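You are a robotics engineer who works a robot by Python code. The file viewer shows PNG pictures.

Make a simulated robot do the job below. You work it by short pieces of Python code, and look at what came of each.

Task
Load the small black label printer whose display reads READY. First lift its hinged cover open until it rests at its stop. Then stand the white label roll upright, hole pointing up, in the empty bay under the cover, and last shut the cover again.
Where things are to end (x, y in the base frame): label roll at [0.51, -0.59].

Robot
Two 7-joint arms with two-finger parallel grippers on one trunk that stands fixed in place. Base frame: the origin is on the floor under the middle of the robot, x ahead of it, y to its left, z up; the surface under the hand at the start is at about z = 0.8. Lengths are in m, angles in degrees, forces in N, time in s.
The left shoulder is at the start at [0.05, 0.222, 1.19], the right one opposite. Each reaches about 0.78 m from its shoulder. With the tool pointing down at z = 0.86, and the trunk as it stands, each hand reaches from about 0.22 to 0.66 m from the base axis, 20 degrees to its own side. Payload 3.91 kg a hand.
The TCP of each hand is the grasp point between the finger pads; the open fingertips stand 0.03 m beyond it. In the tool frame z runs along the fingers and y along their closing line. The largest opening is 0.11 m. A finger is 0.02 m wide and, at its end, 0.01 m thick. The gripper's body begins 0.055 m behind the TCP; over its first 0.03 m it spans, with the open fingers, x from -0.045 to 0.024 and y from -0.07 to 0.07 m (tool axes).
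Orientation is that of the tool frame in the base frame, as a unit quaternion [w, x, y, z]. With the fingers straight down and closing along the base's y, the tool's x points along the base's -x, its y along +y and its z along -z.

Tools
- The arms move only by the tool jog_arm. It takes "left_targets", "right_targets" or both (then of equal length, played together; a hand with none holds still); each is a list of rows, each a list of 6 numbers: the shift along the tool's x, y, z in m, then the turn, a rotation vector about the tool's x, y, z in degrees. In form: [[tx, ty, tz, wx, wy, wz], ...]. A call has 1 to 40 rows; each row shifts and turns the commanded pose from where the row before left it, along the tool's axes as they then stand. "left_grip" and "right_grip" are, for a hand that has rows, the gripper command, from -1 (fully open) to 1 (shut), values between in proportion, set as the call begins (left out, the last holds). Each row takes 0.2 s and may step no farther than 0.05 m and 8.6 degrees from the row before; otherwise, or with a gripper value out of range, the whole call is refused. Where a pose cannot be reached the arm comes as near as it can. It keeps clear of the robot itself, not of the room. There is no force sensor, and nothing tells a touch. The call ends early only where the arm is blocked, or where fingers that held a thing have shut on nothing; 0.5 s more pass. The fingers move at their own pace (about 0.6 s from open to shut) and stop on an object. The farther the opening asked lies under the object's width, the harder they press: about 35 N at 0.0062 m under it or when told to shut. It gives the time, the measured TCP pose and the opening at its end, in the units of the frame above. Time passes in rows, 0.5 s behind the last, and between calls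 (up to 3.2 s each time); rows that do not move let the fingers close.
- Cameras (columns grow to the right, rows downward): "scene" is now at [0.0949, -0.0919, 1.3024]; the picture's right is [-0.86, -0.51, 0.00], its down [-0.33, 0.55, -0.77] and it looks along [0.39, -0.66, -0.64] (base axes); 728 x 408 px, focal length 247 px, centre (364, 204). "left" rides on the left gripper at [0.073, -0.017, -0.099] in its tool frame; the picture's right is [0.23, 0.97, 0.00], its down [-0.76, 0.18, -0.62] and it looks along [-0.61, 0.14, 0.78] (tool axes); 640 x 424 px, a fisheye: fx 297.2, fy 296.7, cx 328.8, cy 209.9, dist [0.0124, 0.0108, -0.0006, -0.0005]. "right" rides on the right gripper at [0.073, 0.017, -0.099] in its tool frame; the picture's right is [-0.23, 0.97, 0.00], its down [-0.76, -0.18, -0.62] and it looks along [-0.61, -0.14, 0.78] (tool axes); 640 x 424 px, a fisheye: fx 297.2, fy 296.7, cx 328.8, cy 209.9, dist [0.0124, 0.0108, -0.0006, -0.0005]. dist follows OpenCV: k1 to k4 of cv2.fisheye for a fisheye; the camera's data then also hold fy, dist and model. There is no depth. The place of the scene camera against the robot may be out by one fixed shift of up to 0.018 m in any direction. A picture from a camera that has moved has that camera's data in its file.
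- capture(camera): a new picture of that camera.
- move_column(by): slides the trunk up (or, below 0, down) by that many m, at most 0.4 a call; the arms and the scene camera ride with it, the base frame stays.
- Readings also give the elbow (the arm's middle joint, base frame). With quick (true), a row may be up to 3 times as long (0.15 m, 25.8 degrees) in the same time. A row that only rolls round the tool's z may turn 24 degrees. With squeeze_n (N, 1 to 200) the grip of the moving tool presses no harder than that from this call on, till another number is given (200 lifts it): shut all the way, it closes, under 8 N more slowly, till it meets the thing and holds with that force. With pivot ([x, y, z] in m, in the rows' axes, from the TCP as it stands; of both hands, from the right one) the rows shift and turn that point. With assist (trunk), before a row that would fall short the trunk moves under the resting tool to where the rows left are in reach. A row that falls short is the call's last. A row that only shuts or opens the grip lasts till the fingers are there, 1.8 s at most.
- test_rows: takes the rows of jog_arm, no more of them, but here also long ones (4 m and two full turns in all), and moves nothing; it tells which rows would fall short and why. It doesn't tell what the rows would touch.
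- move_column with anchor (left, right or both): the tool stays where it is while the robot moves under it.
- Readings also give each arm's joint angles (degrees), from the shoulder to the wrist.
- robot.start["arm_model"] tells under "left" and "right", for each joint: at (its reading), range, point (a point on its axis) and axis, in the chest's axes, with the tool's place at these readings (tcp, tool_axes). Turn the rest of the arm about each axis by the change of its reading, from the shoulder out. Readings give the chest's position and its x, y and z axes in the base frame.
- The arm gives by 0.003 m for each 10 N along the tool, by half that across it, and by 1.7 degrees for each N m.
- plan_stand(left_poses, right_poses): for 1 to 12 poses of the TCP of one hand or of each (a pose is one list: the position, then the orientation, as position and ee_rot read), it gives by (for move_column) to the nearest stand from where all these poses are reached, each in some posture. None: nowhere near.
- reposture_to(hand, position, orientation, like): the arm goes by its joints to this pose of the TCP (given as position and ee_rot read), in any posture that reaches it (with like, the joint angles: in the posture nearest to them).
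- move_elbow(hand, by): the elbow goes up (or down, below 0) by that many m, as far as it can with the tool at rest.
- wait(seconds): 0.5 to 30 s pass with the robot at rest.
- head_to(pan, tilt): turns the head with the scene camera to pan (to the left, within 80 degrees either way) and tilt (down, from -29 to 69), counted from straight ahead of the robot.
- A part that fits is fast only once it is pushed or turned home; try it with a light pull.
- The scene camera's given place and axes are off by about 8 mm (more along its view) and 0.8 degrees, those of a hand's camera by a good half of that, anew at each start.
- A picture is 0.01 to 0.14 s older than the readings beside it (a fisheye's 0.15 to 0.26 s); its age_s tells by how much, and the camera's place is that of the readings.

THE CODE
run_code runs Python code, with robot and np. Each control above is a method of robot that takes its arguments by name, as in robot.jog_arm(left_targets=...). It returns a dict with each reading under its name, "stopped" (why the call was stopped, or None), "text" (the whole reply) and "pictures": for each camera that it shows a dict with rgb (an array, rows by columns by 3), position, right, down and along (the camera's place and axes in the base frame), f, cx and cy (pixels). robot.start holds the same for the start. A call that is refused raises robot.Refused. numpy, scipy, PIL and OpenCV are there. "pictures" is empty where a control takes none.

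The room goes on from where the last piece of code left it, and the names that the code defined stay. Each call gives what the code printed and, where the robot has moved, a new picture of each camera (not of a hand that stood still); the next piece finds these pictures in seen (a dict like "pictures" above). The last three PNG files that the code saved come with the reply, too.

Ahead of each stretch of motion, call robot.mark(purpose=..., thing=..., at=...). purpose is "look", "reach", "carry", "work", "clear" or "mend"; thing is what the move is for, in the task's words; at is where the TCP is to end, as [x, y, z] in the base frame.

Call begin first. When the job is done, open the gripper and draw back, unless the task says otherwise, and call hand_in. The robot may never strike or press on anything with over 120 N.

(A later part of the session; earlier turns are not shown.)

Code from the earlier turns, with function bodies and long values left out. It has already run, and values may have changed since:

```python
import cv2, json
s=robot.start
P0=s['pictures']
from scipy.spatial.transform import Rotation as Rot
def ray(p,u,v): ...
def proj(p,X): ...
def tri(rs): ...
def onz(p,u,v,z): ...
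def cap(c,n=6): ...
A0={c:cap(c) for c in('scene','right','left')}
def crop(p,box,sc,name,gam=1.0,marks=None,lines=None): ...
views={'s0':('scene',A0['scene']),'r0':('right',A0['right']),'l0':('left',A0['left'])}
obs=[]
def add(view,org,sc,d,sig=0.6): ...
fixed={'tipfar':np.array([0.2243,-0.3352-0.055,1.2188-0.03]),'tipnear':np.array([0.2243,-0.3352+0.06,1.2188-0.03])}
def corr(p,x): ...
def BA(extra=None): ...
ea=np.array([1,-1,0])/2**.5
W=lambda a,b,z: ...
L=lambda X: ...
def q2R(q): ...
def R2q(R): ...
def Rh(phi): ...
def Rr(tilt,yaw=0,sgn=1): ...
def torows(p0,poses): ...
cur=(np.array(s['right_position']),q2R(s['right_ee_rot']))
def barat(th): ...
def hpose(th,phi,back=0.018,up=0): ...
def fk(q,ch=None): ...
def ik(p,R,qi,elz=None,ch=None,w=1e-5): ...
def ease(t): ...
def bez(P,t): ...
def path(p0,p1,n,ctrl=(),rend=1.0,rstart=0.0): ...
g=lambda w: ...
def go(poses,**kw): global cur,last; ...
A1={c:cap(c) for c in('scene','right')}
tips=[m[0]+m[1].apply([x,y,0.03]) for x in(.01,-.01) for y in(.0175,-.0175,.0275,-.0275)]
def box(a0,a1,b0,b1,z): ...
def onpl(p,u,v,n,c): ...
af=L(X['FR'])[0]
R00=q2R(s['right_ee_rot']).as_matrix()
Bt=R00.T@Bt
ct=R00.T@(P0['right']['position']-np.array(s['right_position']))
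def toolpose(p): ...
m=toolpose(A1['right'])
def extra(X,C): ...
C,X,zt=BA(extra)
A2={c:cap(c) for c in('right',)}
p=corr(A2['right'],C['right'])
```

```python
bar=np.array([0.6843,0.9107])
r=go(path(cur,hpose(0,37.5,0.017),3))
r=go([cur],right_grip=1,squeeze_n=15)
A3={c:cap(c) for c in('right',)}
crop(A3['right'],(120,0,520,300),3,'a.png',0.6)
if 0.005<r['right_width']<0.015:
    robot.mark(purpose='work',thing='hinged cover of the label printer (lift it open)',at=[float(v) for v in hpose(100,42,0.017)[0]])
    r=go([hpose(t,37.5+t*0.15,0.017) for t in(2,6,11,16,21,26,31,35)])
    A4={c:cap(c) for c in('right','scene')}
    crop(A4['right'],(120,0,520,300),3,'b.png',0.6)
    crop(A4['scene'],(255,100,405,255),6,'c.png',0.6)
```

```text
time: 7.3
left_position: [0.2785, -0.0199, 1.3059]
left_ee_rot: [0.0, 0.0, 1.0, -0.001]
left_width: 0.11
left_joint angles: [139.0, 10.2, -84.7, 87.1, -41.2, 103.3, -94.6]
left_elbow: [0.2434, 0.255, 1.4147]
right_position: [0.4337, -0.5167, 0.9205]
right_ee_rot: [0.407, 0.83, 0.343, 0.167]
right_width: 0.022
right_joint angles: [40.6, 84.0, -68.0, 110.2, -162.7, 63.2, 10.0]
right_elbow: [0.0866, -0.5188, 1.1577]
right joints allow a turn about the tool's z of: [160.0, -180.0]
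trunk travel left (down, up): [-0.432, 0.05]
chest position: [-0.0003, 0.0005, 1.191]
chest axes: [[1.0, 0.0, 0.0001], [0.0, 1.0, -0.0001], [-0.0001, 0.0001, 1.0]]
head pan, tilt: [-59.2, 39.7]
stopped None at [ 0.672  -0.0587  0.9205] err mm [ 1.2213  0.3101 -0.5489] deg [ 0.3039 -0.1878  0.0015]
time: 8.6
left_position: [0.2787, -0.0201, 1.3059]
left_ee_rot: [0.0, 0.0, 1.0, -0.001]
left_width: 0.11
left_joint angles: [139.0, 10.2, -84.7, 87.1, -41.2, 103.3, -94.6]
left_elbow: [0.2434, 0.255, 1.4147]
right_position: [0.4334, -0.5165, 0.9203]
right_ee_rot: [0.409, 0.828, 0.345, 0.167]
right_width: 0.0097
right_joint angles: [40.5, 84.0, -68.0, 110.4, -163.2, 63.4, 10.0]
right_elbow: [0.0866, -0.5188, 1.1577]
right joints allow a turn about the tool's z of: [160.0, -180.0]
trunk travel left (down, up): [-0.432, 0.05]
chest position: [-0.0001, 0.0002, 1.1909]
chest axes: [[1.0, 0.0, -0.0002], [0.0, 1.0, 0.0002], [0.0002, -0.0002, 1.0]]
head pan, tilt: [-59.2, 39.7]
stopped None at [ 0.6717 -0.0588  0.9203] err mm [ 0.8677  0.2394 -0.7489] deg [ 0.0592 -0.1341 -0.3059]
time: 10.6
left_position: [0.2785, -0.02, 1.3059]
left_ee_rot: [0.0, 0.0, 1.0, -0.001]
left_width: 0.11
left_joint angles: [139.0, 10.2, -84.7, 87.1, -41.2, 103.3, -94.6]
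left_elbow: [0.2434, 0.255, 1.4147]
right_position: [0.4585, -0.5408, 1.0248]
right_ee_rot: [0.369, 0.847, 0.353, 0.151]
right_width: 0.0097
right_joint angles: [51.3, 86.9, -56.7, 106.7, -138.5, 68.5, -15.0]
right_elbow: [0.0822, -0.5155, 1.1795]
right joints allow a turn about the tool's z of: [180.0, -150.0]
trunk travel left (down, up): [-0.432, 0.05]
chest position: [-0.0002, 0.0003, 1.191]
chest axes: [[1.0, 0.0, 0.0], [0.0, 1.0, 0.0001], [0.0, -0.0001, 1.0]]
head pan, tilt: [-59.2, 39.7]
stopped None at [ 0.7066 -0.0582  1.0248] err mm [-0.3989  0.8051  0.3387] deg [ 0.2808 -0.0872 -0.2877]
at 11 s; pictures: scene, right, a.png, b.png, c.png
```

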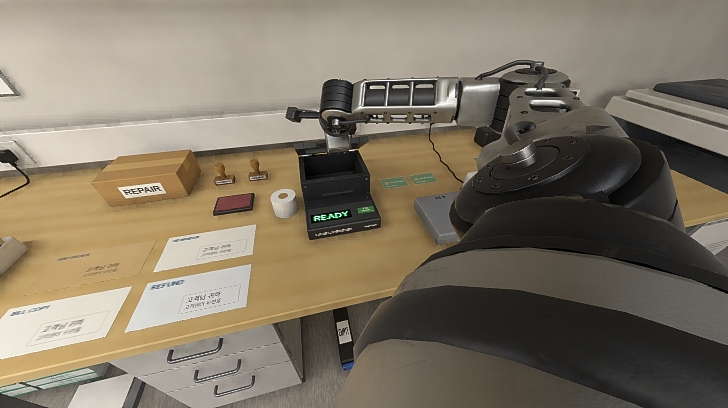

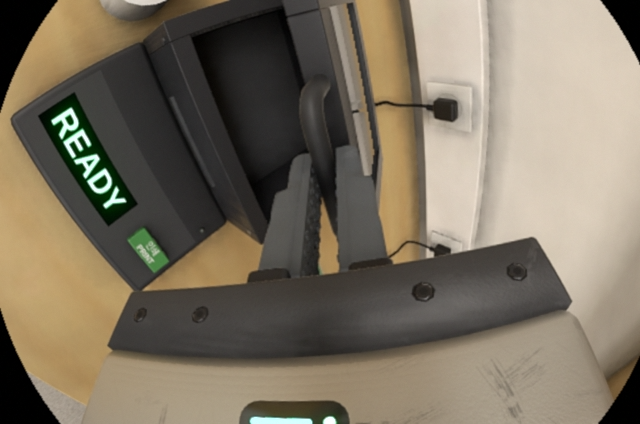

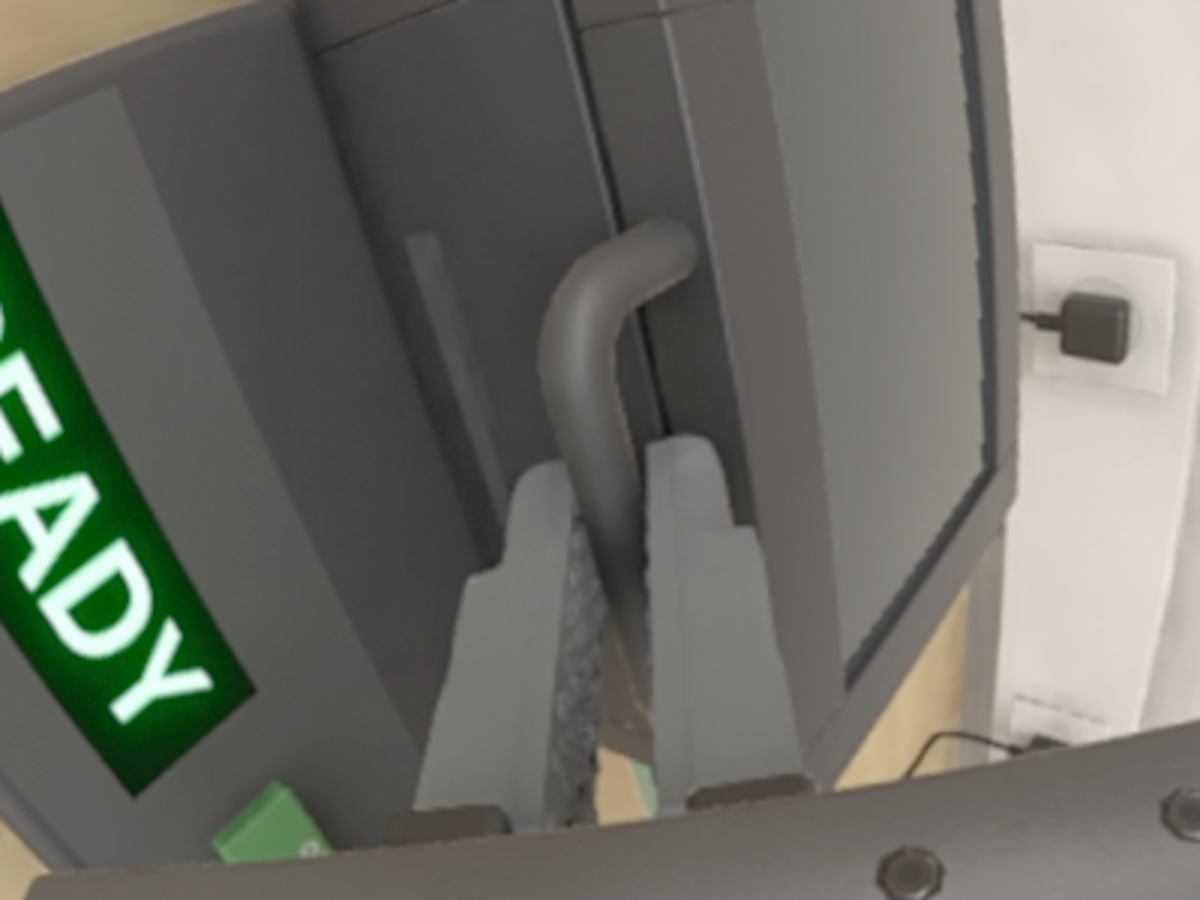

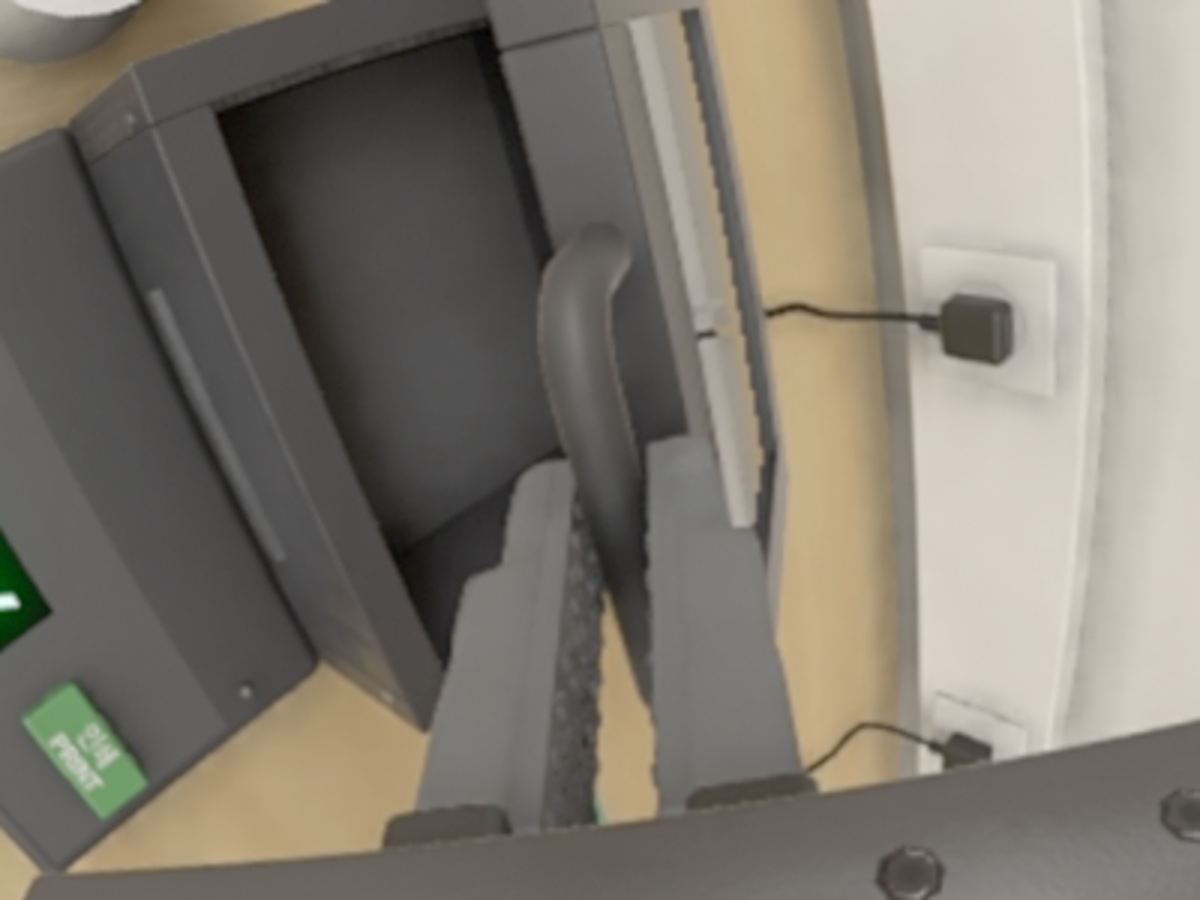

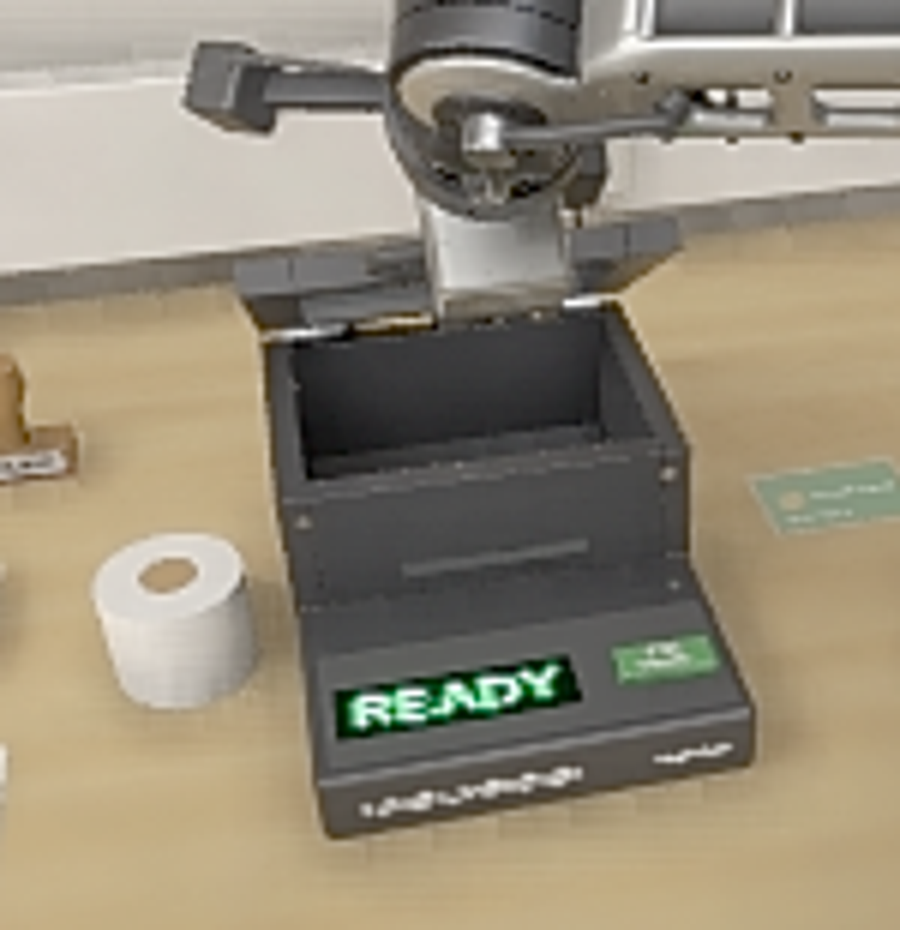

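```python
ps_=corr(A4['scene'],C['scene']); pr=corr(A4['right'],C['right'])
for uv in((275,336),(335,329),(575,303),(610,299)):
    print(onpl(ps_,255+uv[0]/6,100+uv[1]/6,ea,.864))
for uv in((310,455),(600,426)):
    print('floor',onpl(ps_,255+uv[0]/6,100+uv[1]/6,ea,.848))
disp=[X[k] for k in('dTL','dTR','dBR','dBL','dTL')]
ls=[box(.709,.864,-.157,.038,.901),box(.725,.848,-.141,.022,.901),box(.725,.848,-.141,.022,.839),disp]
crop(pr,(0,0,400,300),4,'a.png',0.6,lines=ls)
crop(ps_,(280,130,400,250),9,'b.png',0.6,lines=ls)
def shift(a,b,bx):
    f=lambda p:cv2.cvtColor(p['rgb'],cv2.COLOR_RGB2GRAY)[bx[1]:bx[3],bx[0]:bx[2]].astype(np.float32)
    return cv2.findTransformECC(f(a),f(b),np.eye(2,3,dtype=np.float32),cv2.MOTION_TRANSLATION)[1][:,2]
print(shift(A0['scene'],A4['scene'],(300,200,390,245)),shift(A0['scene'],A4['scene'],(205,185,300,250)))
```

```text
[0.864  0.0316 0.9019]
[ 0.864  -0.0003  0.902 ]
[ 0.864  -0.1328  0.9014]
[ 0.864  -0.1528  0.9015]
floor [0.848  0.0237 0.8348]
floor [ 0.848  -0.1422  0.8294]
[-0.0602 -0.0713] [ 0.0678 -0.1187]
at 11 s; pictures: a.png, b.png
```

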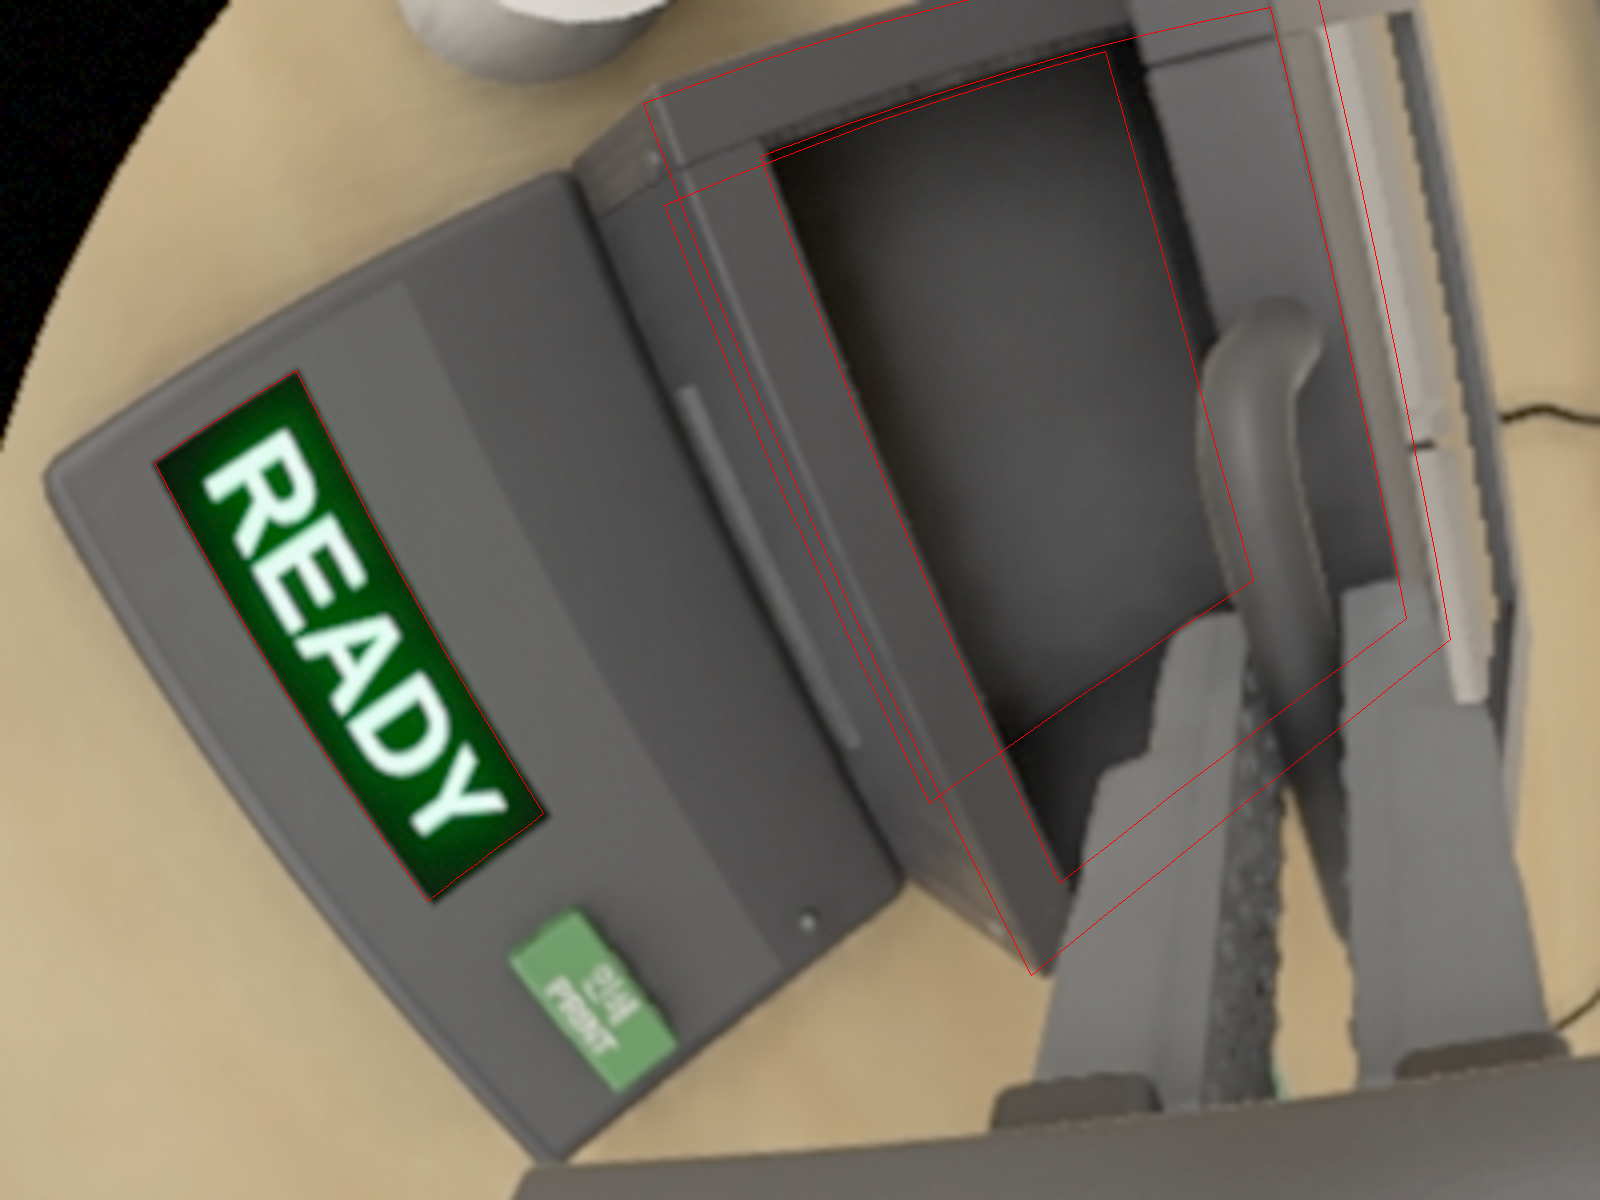

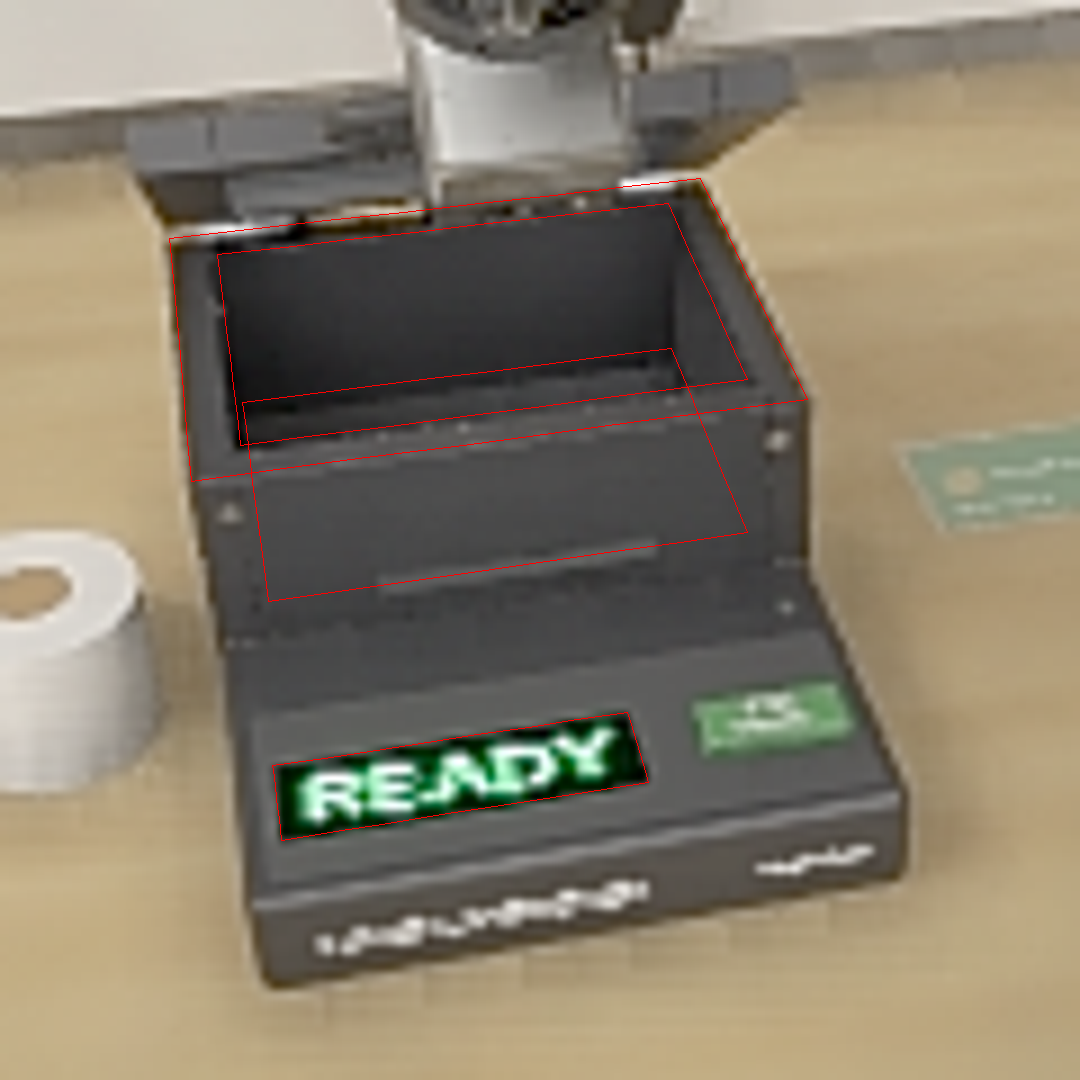

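```python
hinge=np.array([0.864,0.9045])
phi=lambda t:float(np.interp(t,[0,35,70,85,96,105,110],[37.5,42.75,50,50,47,42,38]))
print(robot.test_rows(right_targets=torows(cur,[hpose(t,phi(t),0.017) for t in range(40,111,5)]))['text'])
r=go([hpose(t,phi(t),0.017) for t in(38,43,49,55,61,67,73,77,80)])
A5={c:cap(c) for c in('right','scene')}
def cov(th,a,z,b):
    t=np.radians(th); d=np.array([a,z])-hinge
    q=hinge+np.array([d[0]*np.cos(t)+d[1]*np.sin(t),-d[0]*np.sin(t)+d[1]*np.cos(t)]); return W(q[0],b,q[1])
def covl(th):
    return [[cov(th,a,.9035,b) for a,b in((.7095,.038),(.7095,-.157),(.864,-.157),(.864,.038),(.7095,.038))],[cov(th,a,bar[1],b) for a,b in((.7095,-.019),(bar[0],-.019),(bar[0],-.097),(.7095,-.097))]]
crop(corr(A5['right'],C['right']),(40,0,520,320),3,'a.png',0.6,lines=ls+covl(80))
crop(corr(A5['scene'],C['scene']),(255,70,405,255),6,'b.png',0.6,lines=ls[:1]+covl(80))
print(shift(A0['scene'],A5['scene'],(300,200,390,245)))
```

```text
every row is in reach
time: 12.9
left_position: [0.2778, -0.0193, 1.3056]
left_ee_rot: [0.0, 0.0, 1.0, -0.001]
left_width: 0.11
left_joint angles: [139.0, 10.2, -84.7, 87.1, -41.2, 103.3, -94.6]
left_elbow: [0.2434, 0.255, 1.4147]
right_position: [0.5433, -0.6266, 1.0986]
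right_ee_rot: [0.313, 0.87, 0.357, 0.132]
right_width: 0.0097
right_joint angles: [72.2, 64.9, -48.7, 62.9, -132.2, 76.0, -53.4]
right_elbow: [0.1873, -0.4847, 1.1603]
right joints allow a turn about the tool's z of: [240.0, -120.0]
trunk travel left (down, up): [-0.432, 0.05]
chest position: [-0.0005, 0.0009, 1.1909]
chest axes: [[1.0, 0.0, 0.0003], [0.0, 1.0, -0.0005], [-0.0003, 0.0005, 1.0]]
head pan, tilt: [-59.2, 39.7]
stopped None at [ 0.8272 -0.0589  1.0986] err mm [-0.7296  0.098   3.0307] deg [0.2786 0.112  0.42  ]
[-0.0159 -0.0887]
at 13 s; pictures: scene, right, a.png, b.png
```

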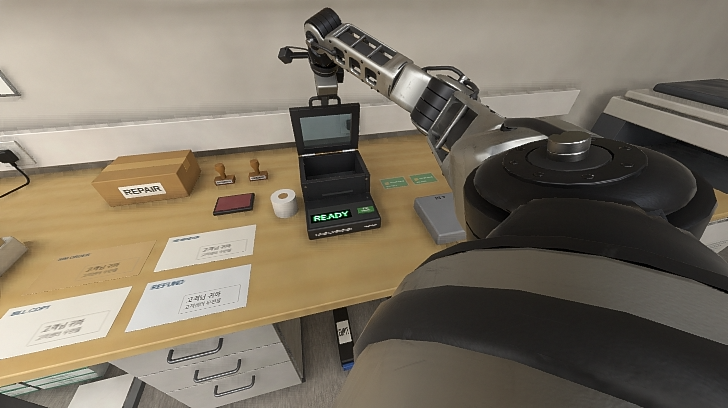

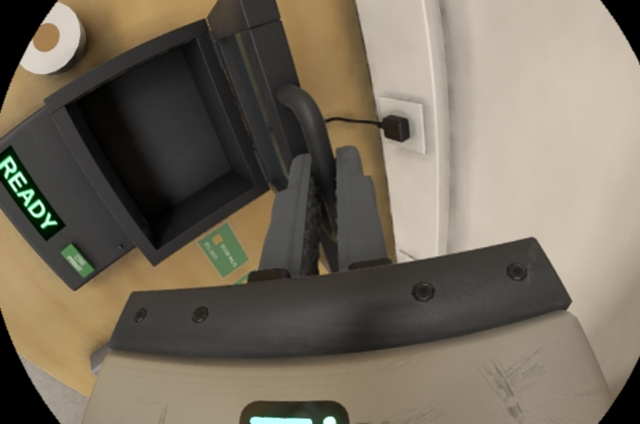

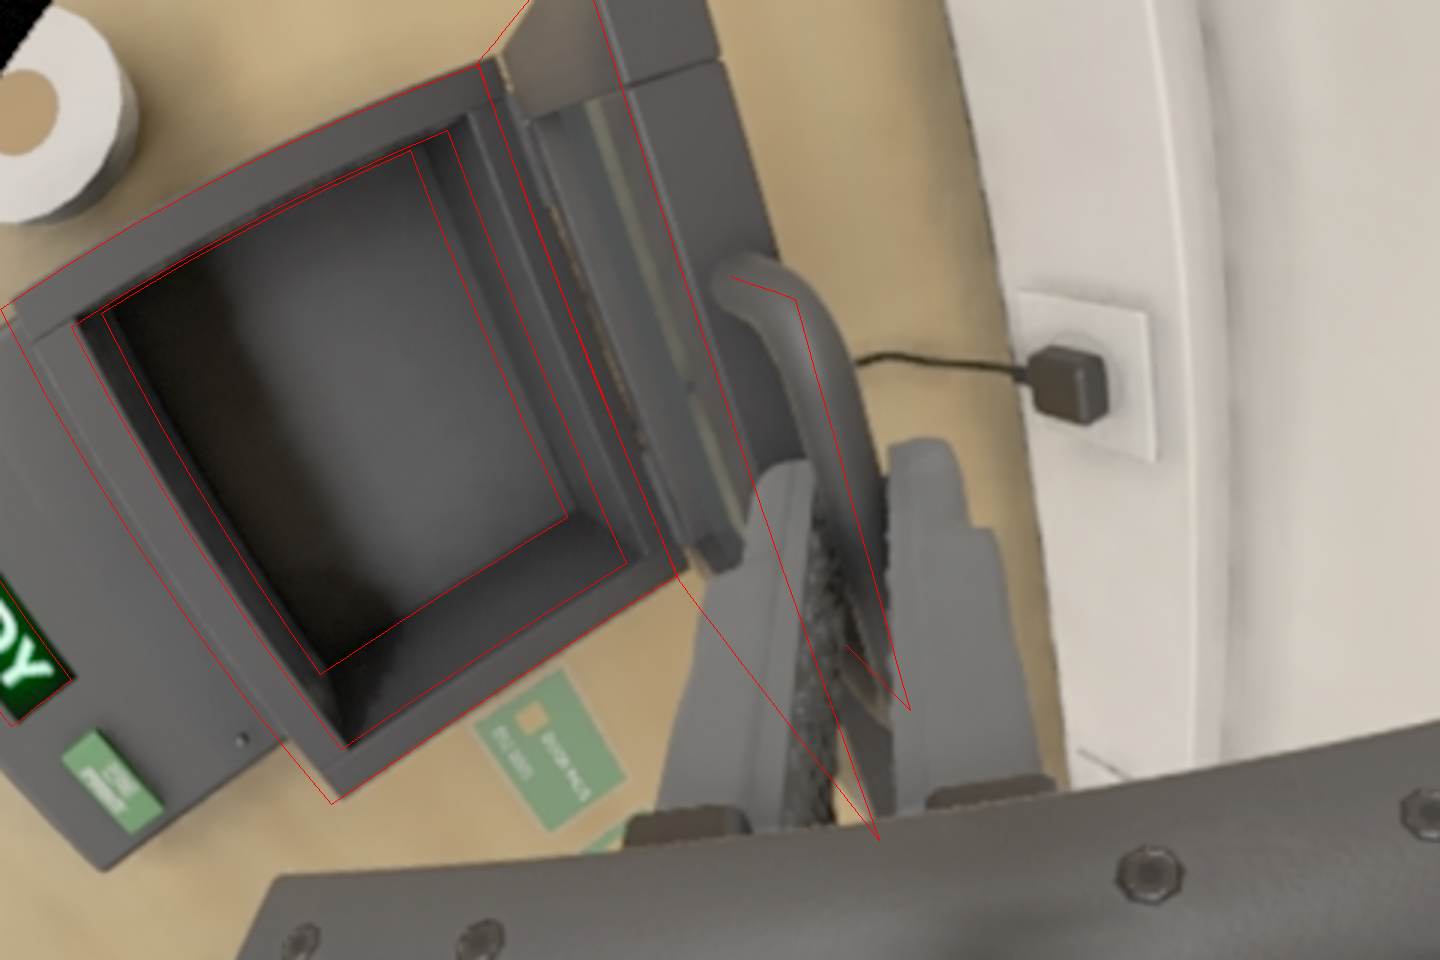

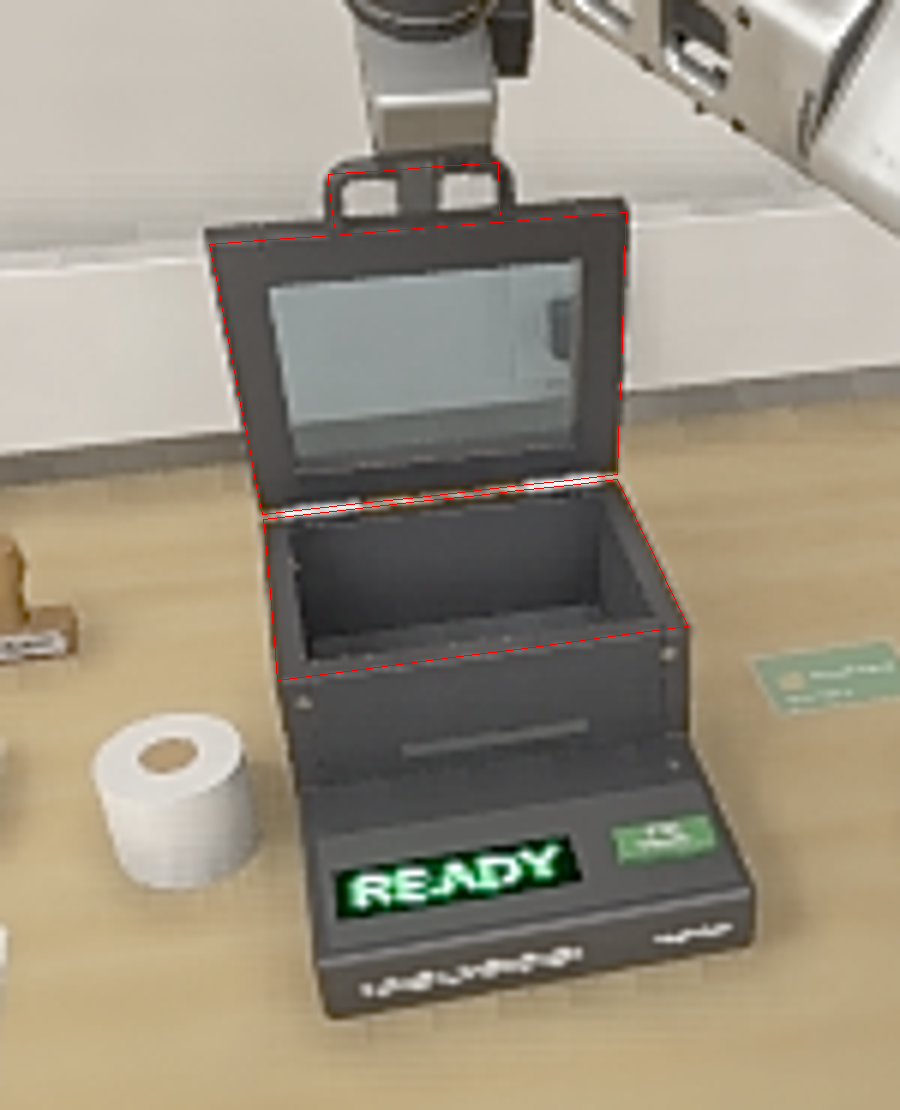

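```python
hinge=np.array([0.870,0.9025]); bar=np.array([0.6848,0.9104])
print(robot.test_rows(right_targets=torows(cur,[hpose(t,phi(t),0.017) for t in range(82,111,2)]))['text'])
r=go([hpose(t,phi(t),0.017) for t in(80,84,88,91,93)])
r=go([hpose(t,phi(t),0.017) for t in(94,95.5,97,98)],right_grip=g(0.0155))
A6={c:cap(c) for c in('right','scene')}
crop(corr(A6['right'],C['right']),(40,0,520,320),3,'a.png',0.6,lines=covl(98))
crop(corr(A6['scene'],C['scene']),(255,70,405,255),6,'b.png',0.6,lines=covl(98))
print(shift(A0['scene'],A6['scene'],(300,200,390,245)))
```

```text
every row is in reach
time: 14.2
left_position: [0.2781, -0.0197, 1.3056]
left_ee_rot: [0.0, 0.0, 1.0, -0.001]
left_width: 0.11
left_joint angles: [139.0, 10.2, -84.7, 87.1, -41.2, 103.3, -94.6]
left_elbow: [0.2434, 0.255, 1.4147]
right_position: [0.5789, -0.6616, 1.099]
right_ee_rot: [0.329, 0.865, 0.355, 0.134]
right_width: 0.0097
right_joint angles: [80.7, 54.7, -50.1, 40.2, -136.7, 68.0, -64.1]
right_elbow: [0.2334, -0.4568, 1.1763]
right joints allow a turn about the tool's z of: [240.0, -110.0]
trunk travel left (down, up): [-0.432, 0.05]
chest position: [-0.0002, 0.0005, 1.1909]
chest axes: [[1.0, 0.0, -0.0001], [0.0, 1.0, -0.0001], [0.0001, 0.0001, 1.0]]
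head pan, tilt: [-59.2, 39.7]
stopped None at [ 0.8772 -0.0585  1.099 ] err mm [ 0.9994  0.5223 -0.63  ] deg [ 0.5754 -0.3503  0.2387]
time: 15.3
left_position: [0.2779, -0.0198, 1.3056]
left_ee_rot: [0.0, 0.0, 1.0, -0.001]
left_width: 0.11
left_joint angles: [139.0, 10.2, -84.7, 87.1, -41.2, 103.3, -94.6]
left_elbow: [0.2434, 0.255, 1.4147]
right_position: [0.5887, -0.672, 1.0971]
right_ee_rot: [0.344, 0.858, 0.355, 0.141]
right_width: 0.0162
right_joint angles: [82.8, 51.5, -50.5, 32.3, -137.7, 62.5, -67.4]
right_elbow: [0.248, -0.4465, 1.1799]
right joints allow a turn about the tool's z of: [240.0, -110.0]
trunk travel left (down, up): [-0.432, 0.05]
chest position: [-0.0003, 0.0005, 1.1909]
chest axes: [[1.0, 0.0, 0.0001], [0.0, 1.0, -0.0001], [-0.0001, 0.0001, 1.0]]
head pan, tilt: [-59.2, 39.7]
stopped None at [ 0.8914 -0.0589  1.0971] err mm [-0.3156  0.098   0.096 ] deg [ 0.4704 -0.1618 -0.0204]
[-0.0722 -0.0659]
at 15 s; pictures: scene, right, a.png, b.png
```

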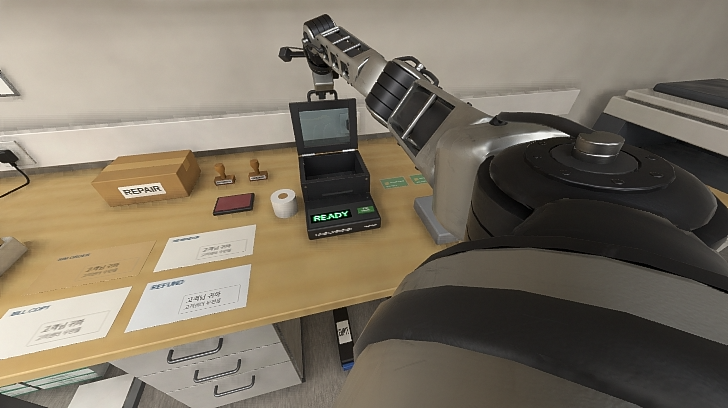

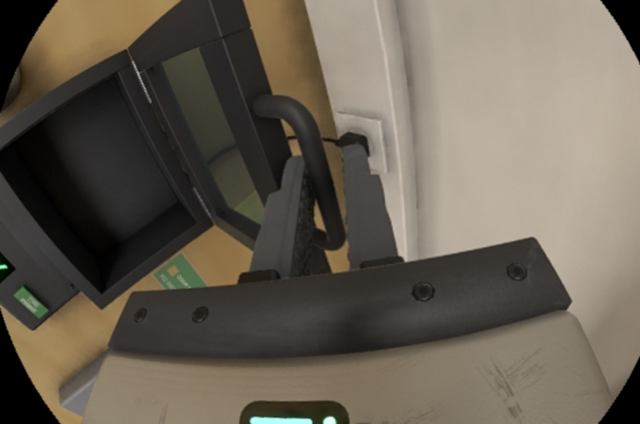

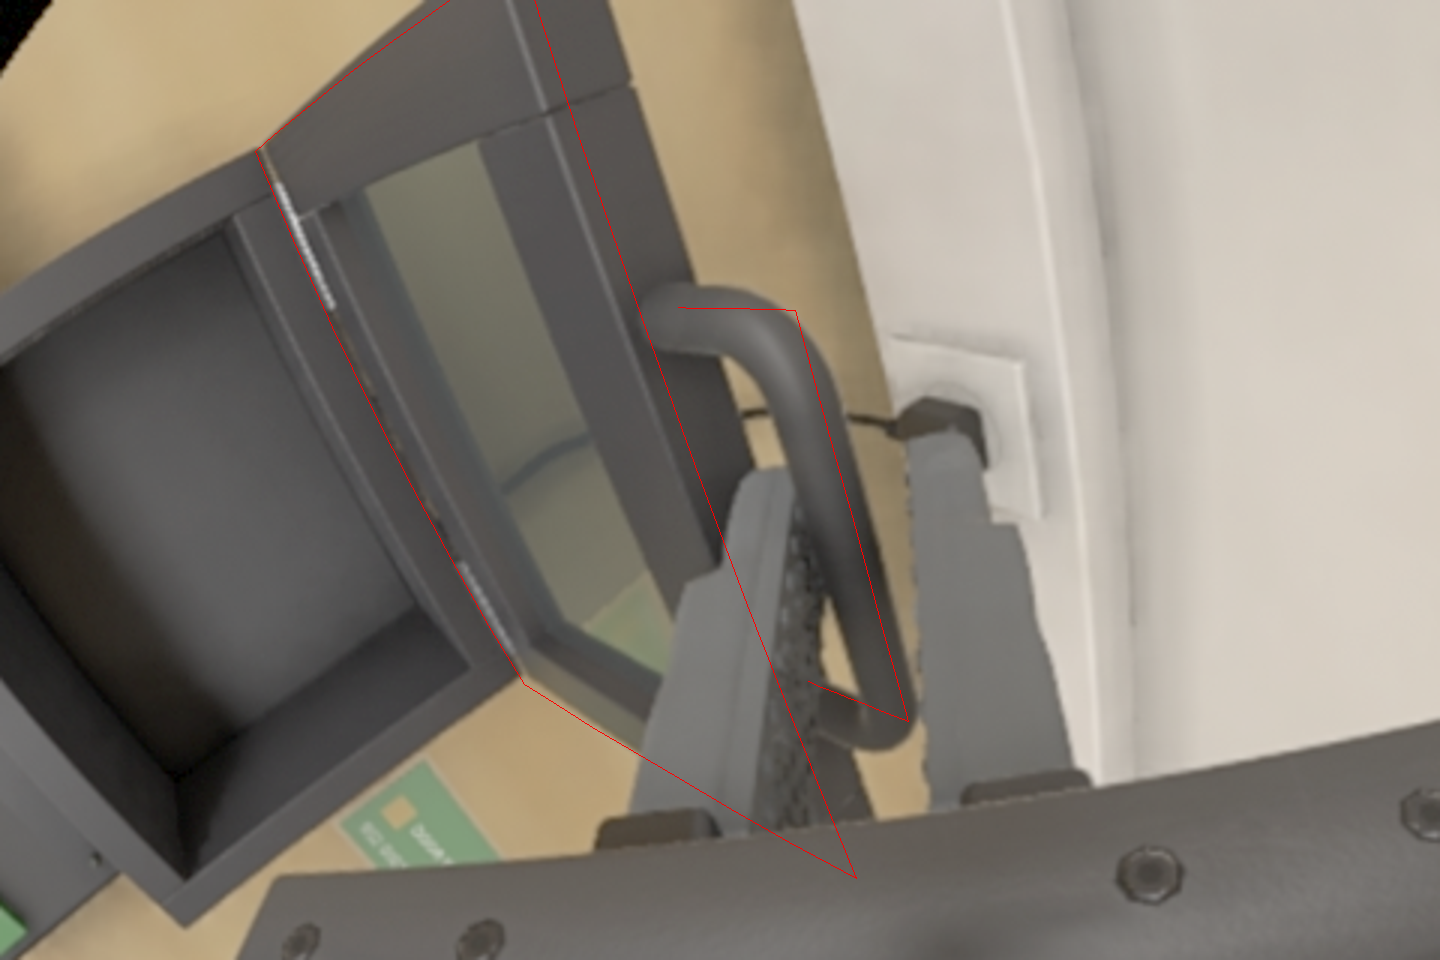

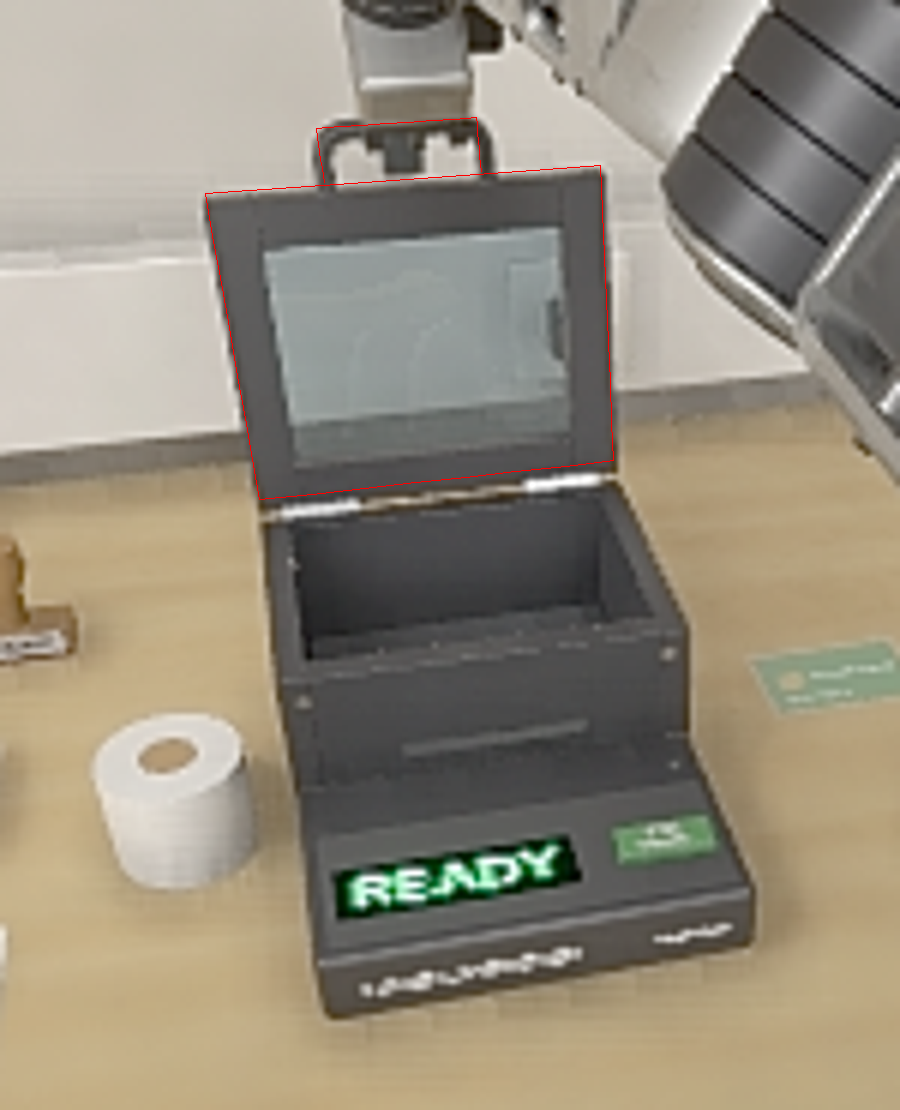

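```python
phi=lambda t:float(np.interp(t,[0,35,70,85,96,105,110,116],[37.5,42.75,50,50,47,42,38,31]))
def covang(p,th0):
    # angle of the cover from the outer top edge of its front face against the bright background
    p=corr(p,C['right']); G=cv2.GaussianBlur(cv2.cvtColor(p['rgb'],cv2.COLOR_RGB2GRAY).astype(np.float32),(0,0),0.8)
    from scipy.ndimage import map_coordinates as mc
    ths=np.arange(th0-7,th0+5,0.1)
    v=[mc(G,np.array([proj(p,cov(t,.7105,.9175,b)) for b in np.linspace(-.008,.012,10)]).T[::-1],order=1).mean() for t in ths]
    return ths[np.argmax(np.gradient(v))]
print(covang(A5['right'],78),covang(A6['right'],98))
hist=[]
for t0,t1 in((98,101.5),(101.5,104),(104,106.5)):
    r=robot.jog_arm(right_targets=torows(cur,[hpose(t,phi(t),0.017) for t in((t0+t1)/2,t1)])); cur=hpose(t1,phi(t1),0.017); last=r
    e=cur[1].inv().apply(np.array(r['right_position'])-cur[0])*1000
    A7={c:cap(c,3) for c in('right','scene')}; an=covang(A7['right'],t1); hist.append(A7)
    print(t1,'cover',an,'err',e,r['stopped'],r['chest axes'],r['right_joint angles'],shift(A0['scene'],A7['scene'],(300,200,390,245)))
    if r['stopped'] or np.linalg.norm(e)>1.8 or t1-an>98-covang(A6['right'],98)+0.7: break
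crop(corr(A7['right'],C['right']),(40,0,520,320),3,'a.png',0.6,lines=covl(an))
```

```text
77.79999999999961 97.39999999999964
101.5 cover 100.29999999999967 err [ 0.1687  0.8967 -1.0807] None [[1.0, 0.0, 0.0002], [0.0, 1.0, 0.0], [-0.0002, 0.0, 1.0]] [83.6, 49.7, -50.8, 27.9, -138.6, 58.1, -68.5] [-0.0803 -0.0368]
104 cover 101.59999999999974 err [ 0.3808 -1.1466 -0.8278] None [[1.0, 0.0, 0.0003], [0.0, 1.0, -0.0006], [-0.0003, 0.0006, 1.0]] [84.7, 47.9, -50.9, 23.2, -138.7, 54.8, -70.5] [-0.1283 -1.0155]
at 17 s; pictures: scene, right, a.png
```

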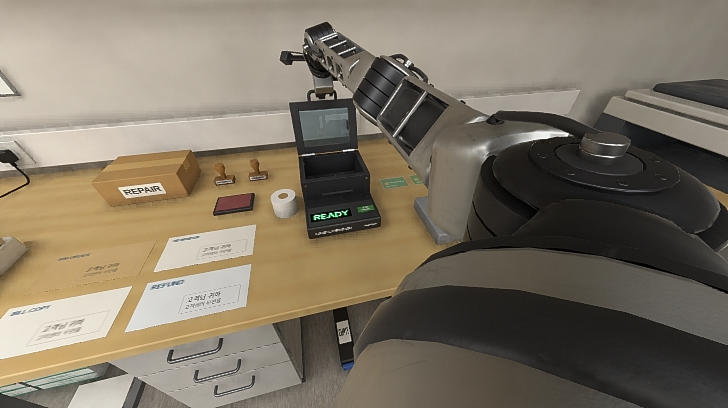

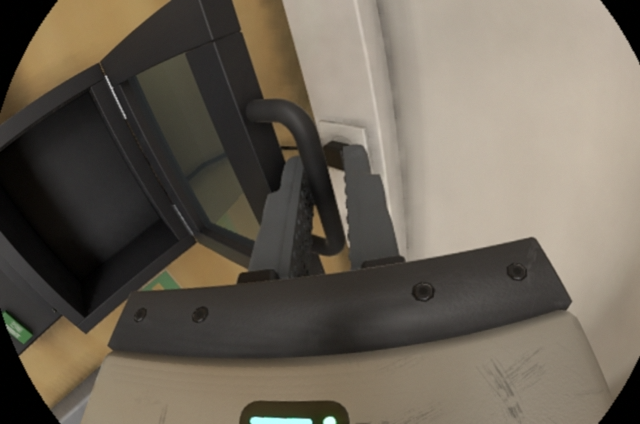

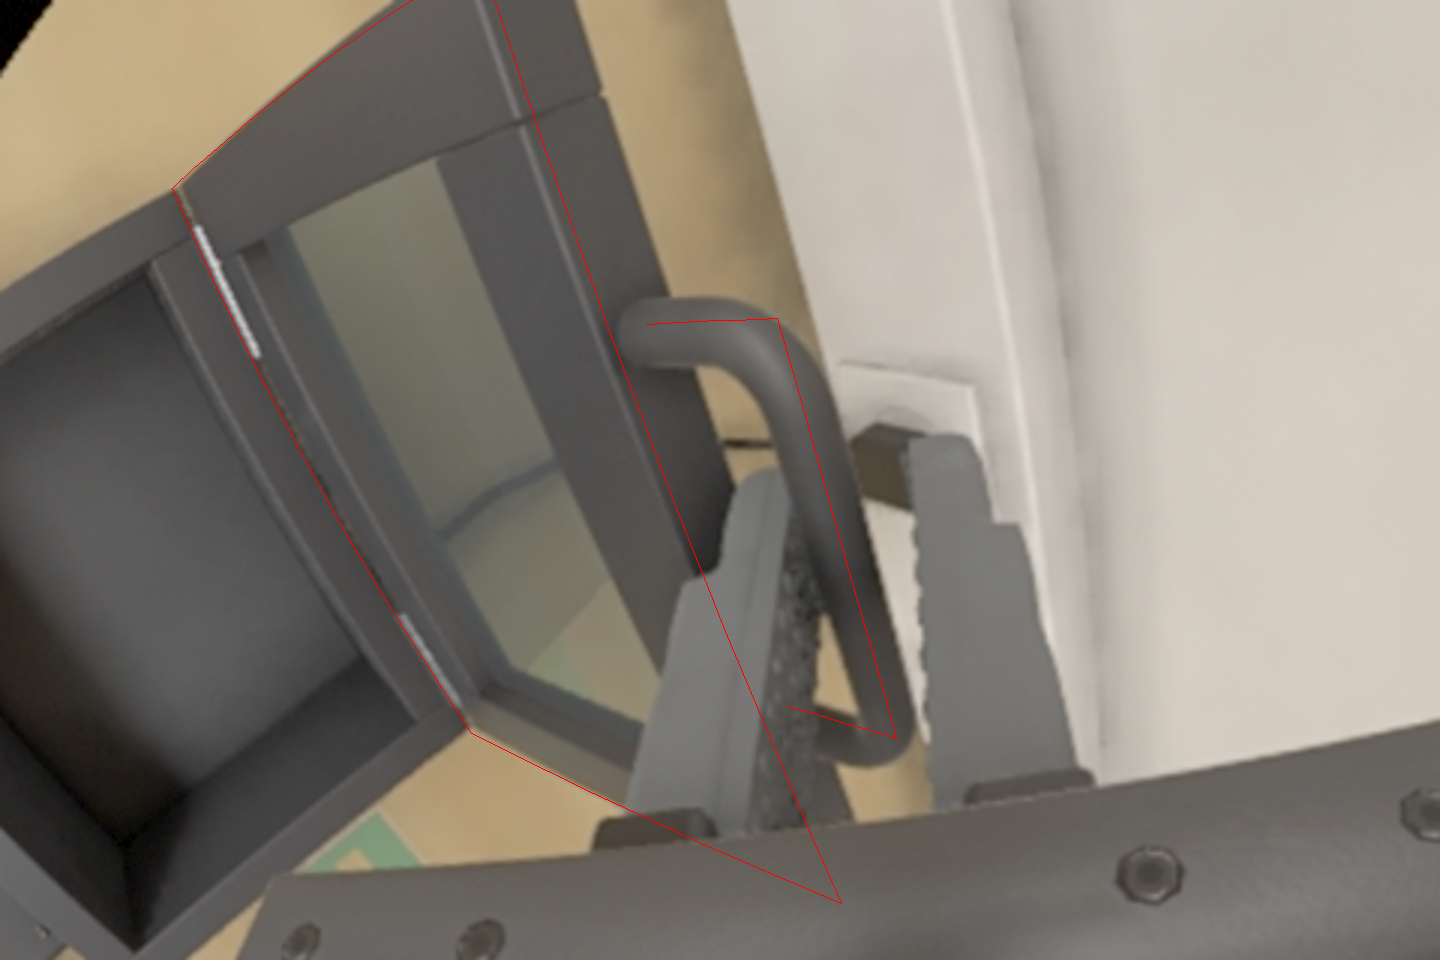

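```python
print(last['right_width'])
crop(A5['right'],(0,0,300,300),4,'a.png',0.55)
crop(A0['right'],(285,195,345,260),14,'b.png',1.0)
crop(A0['scene'],(260,178,310,228),16,'c.png',1.0)
```

```text
0.0169
at 17 s; pictures: a.png, b.png, c.png
```

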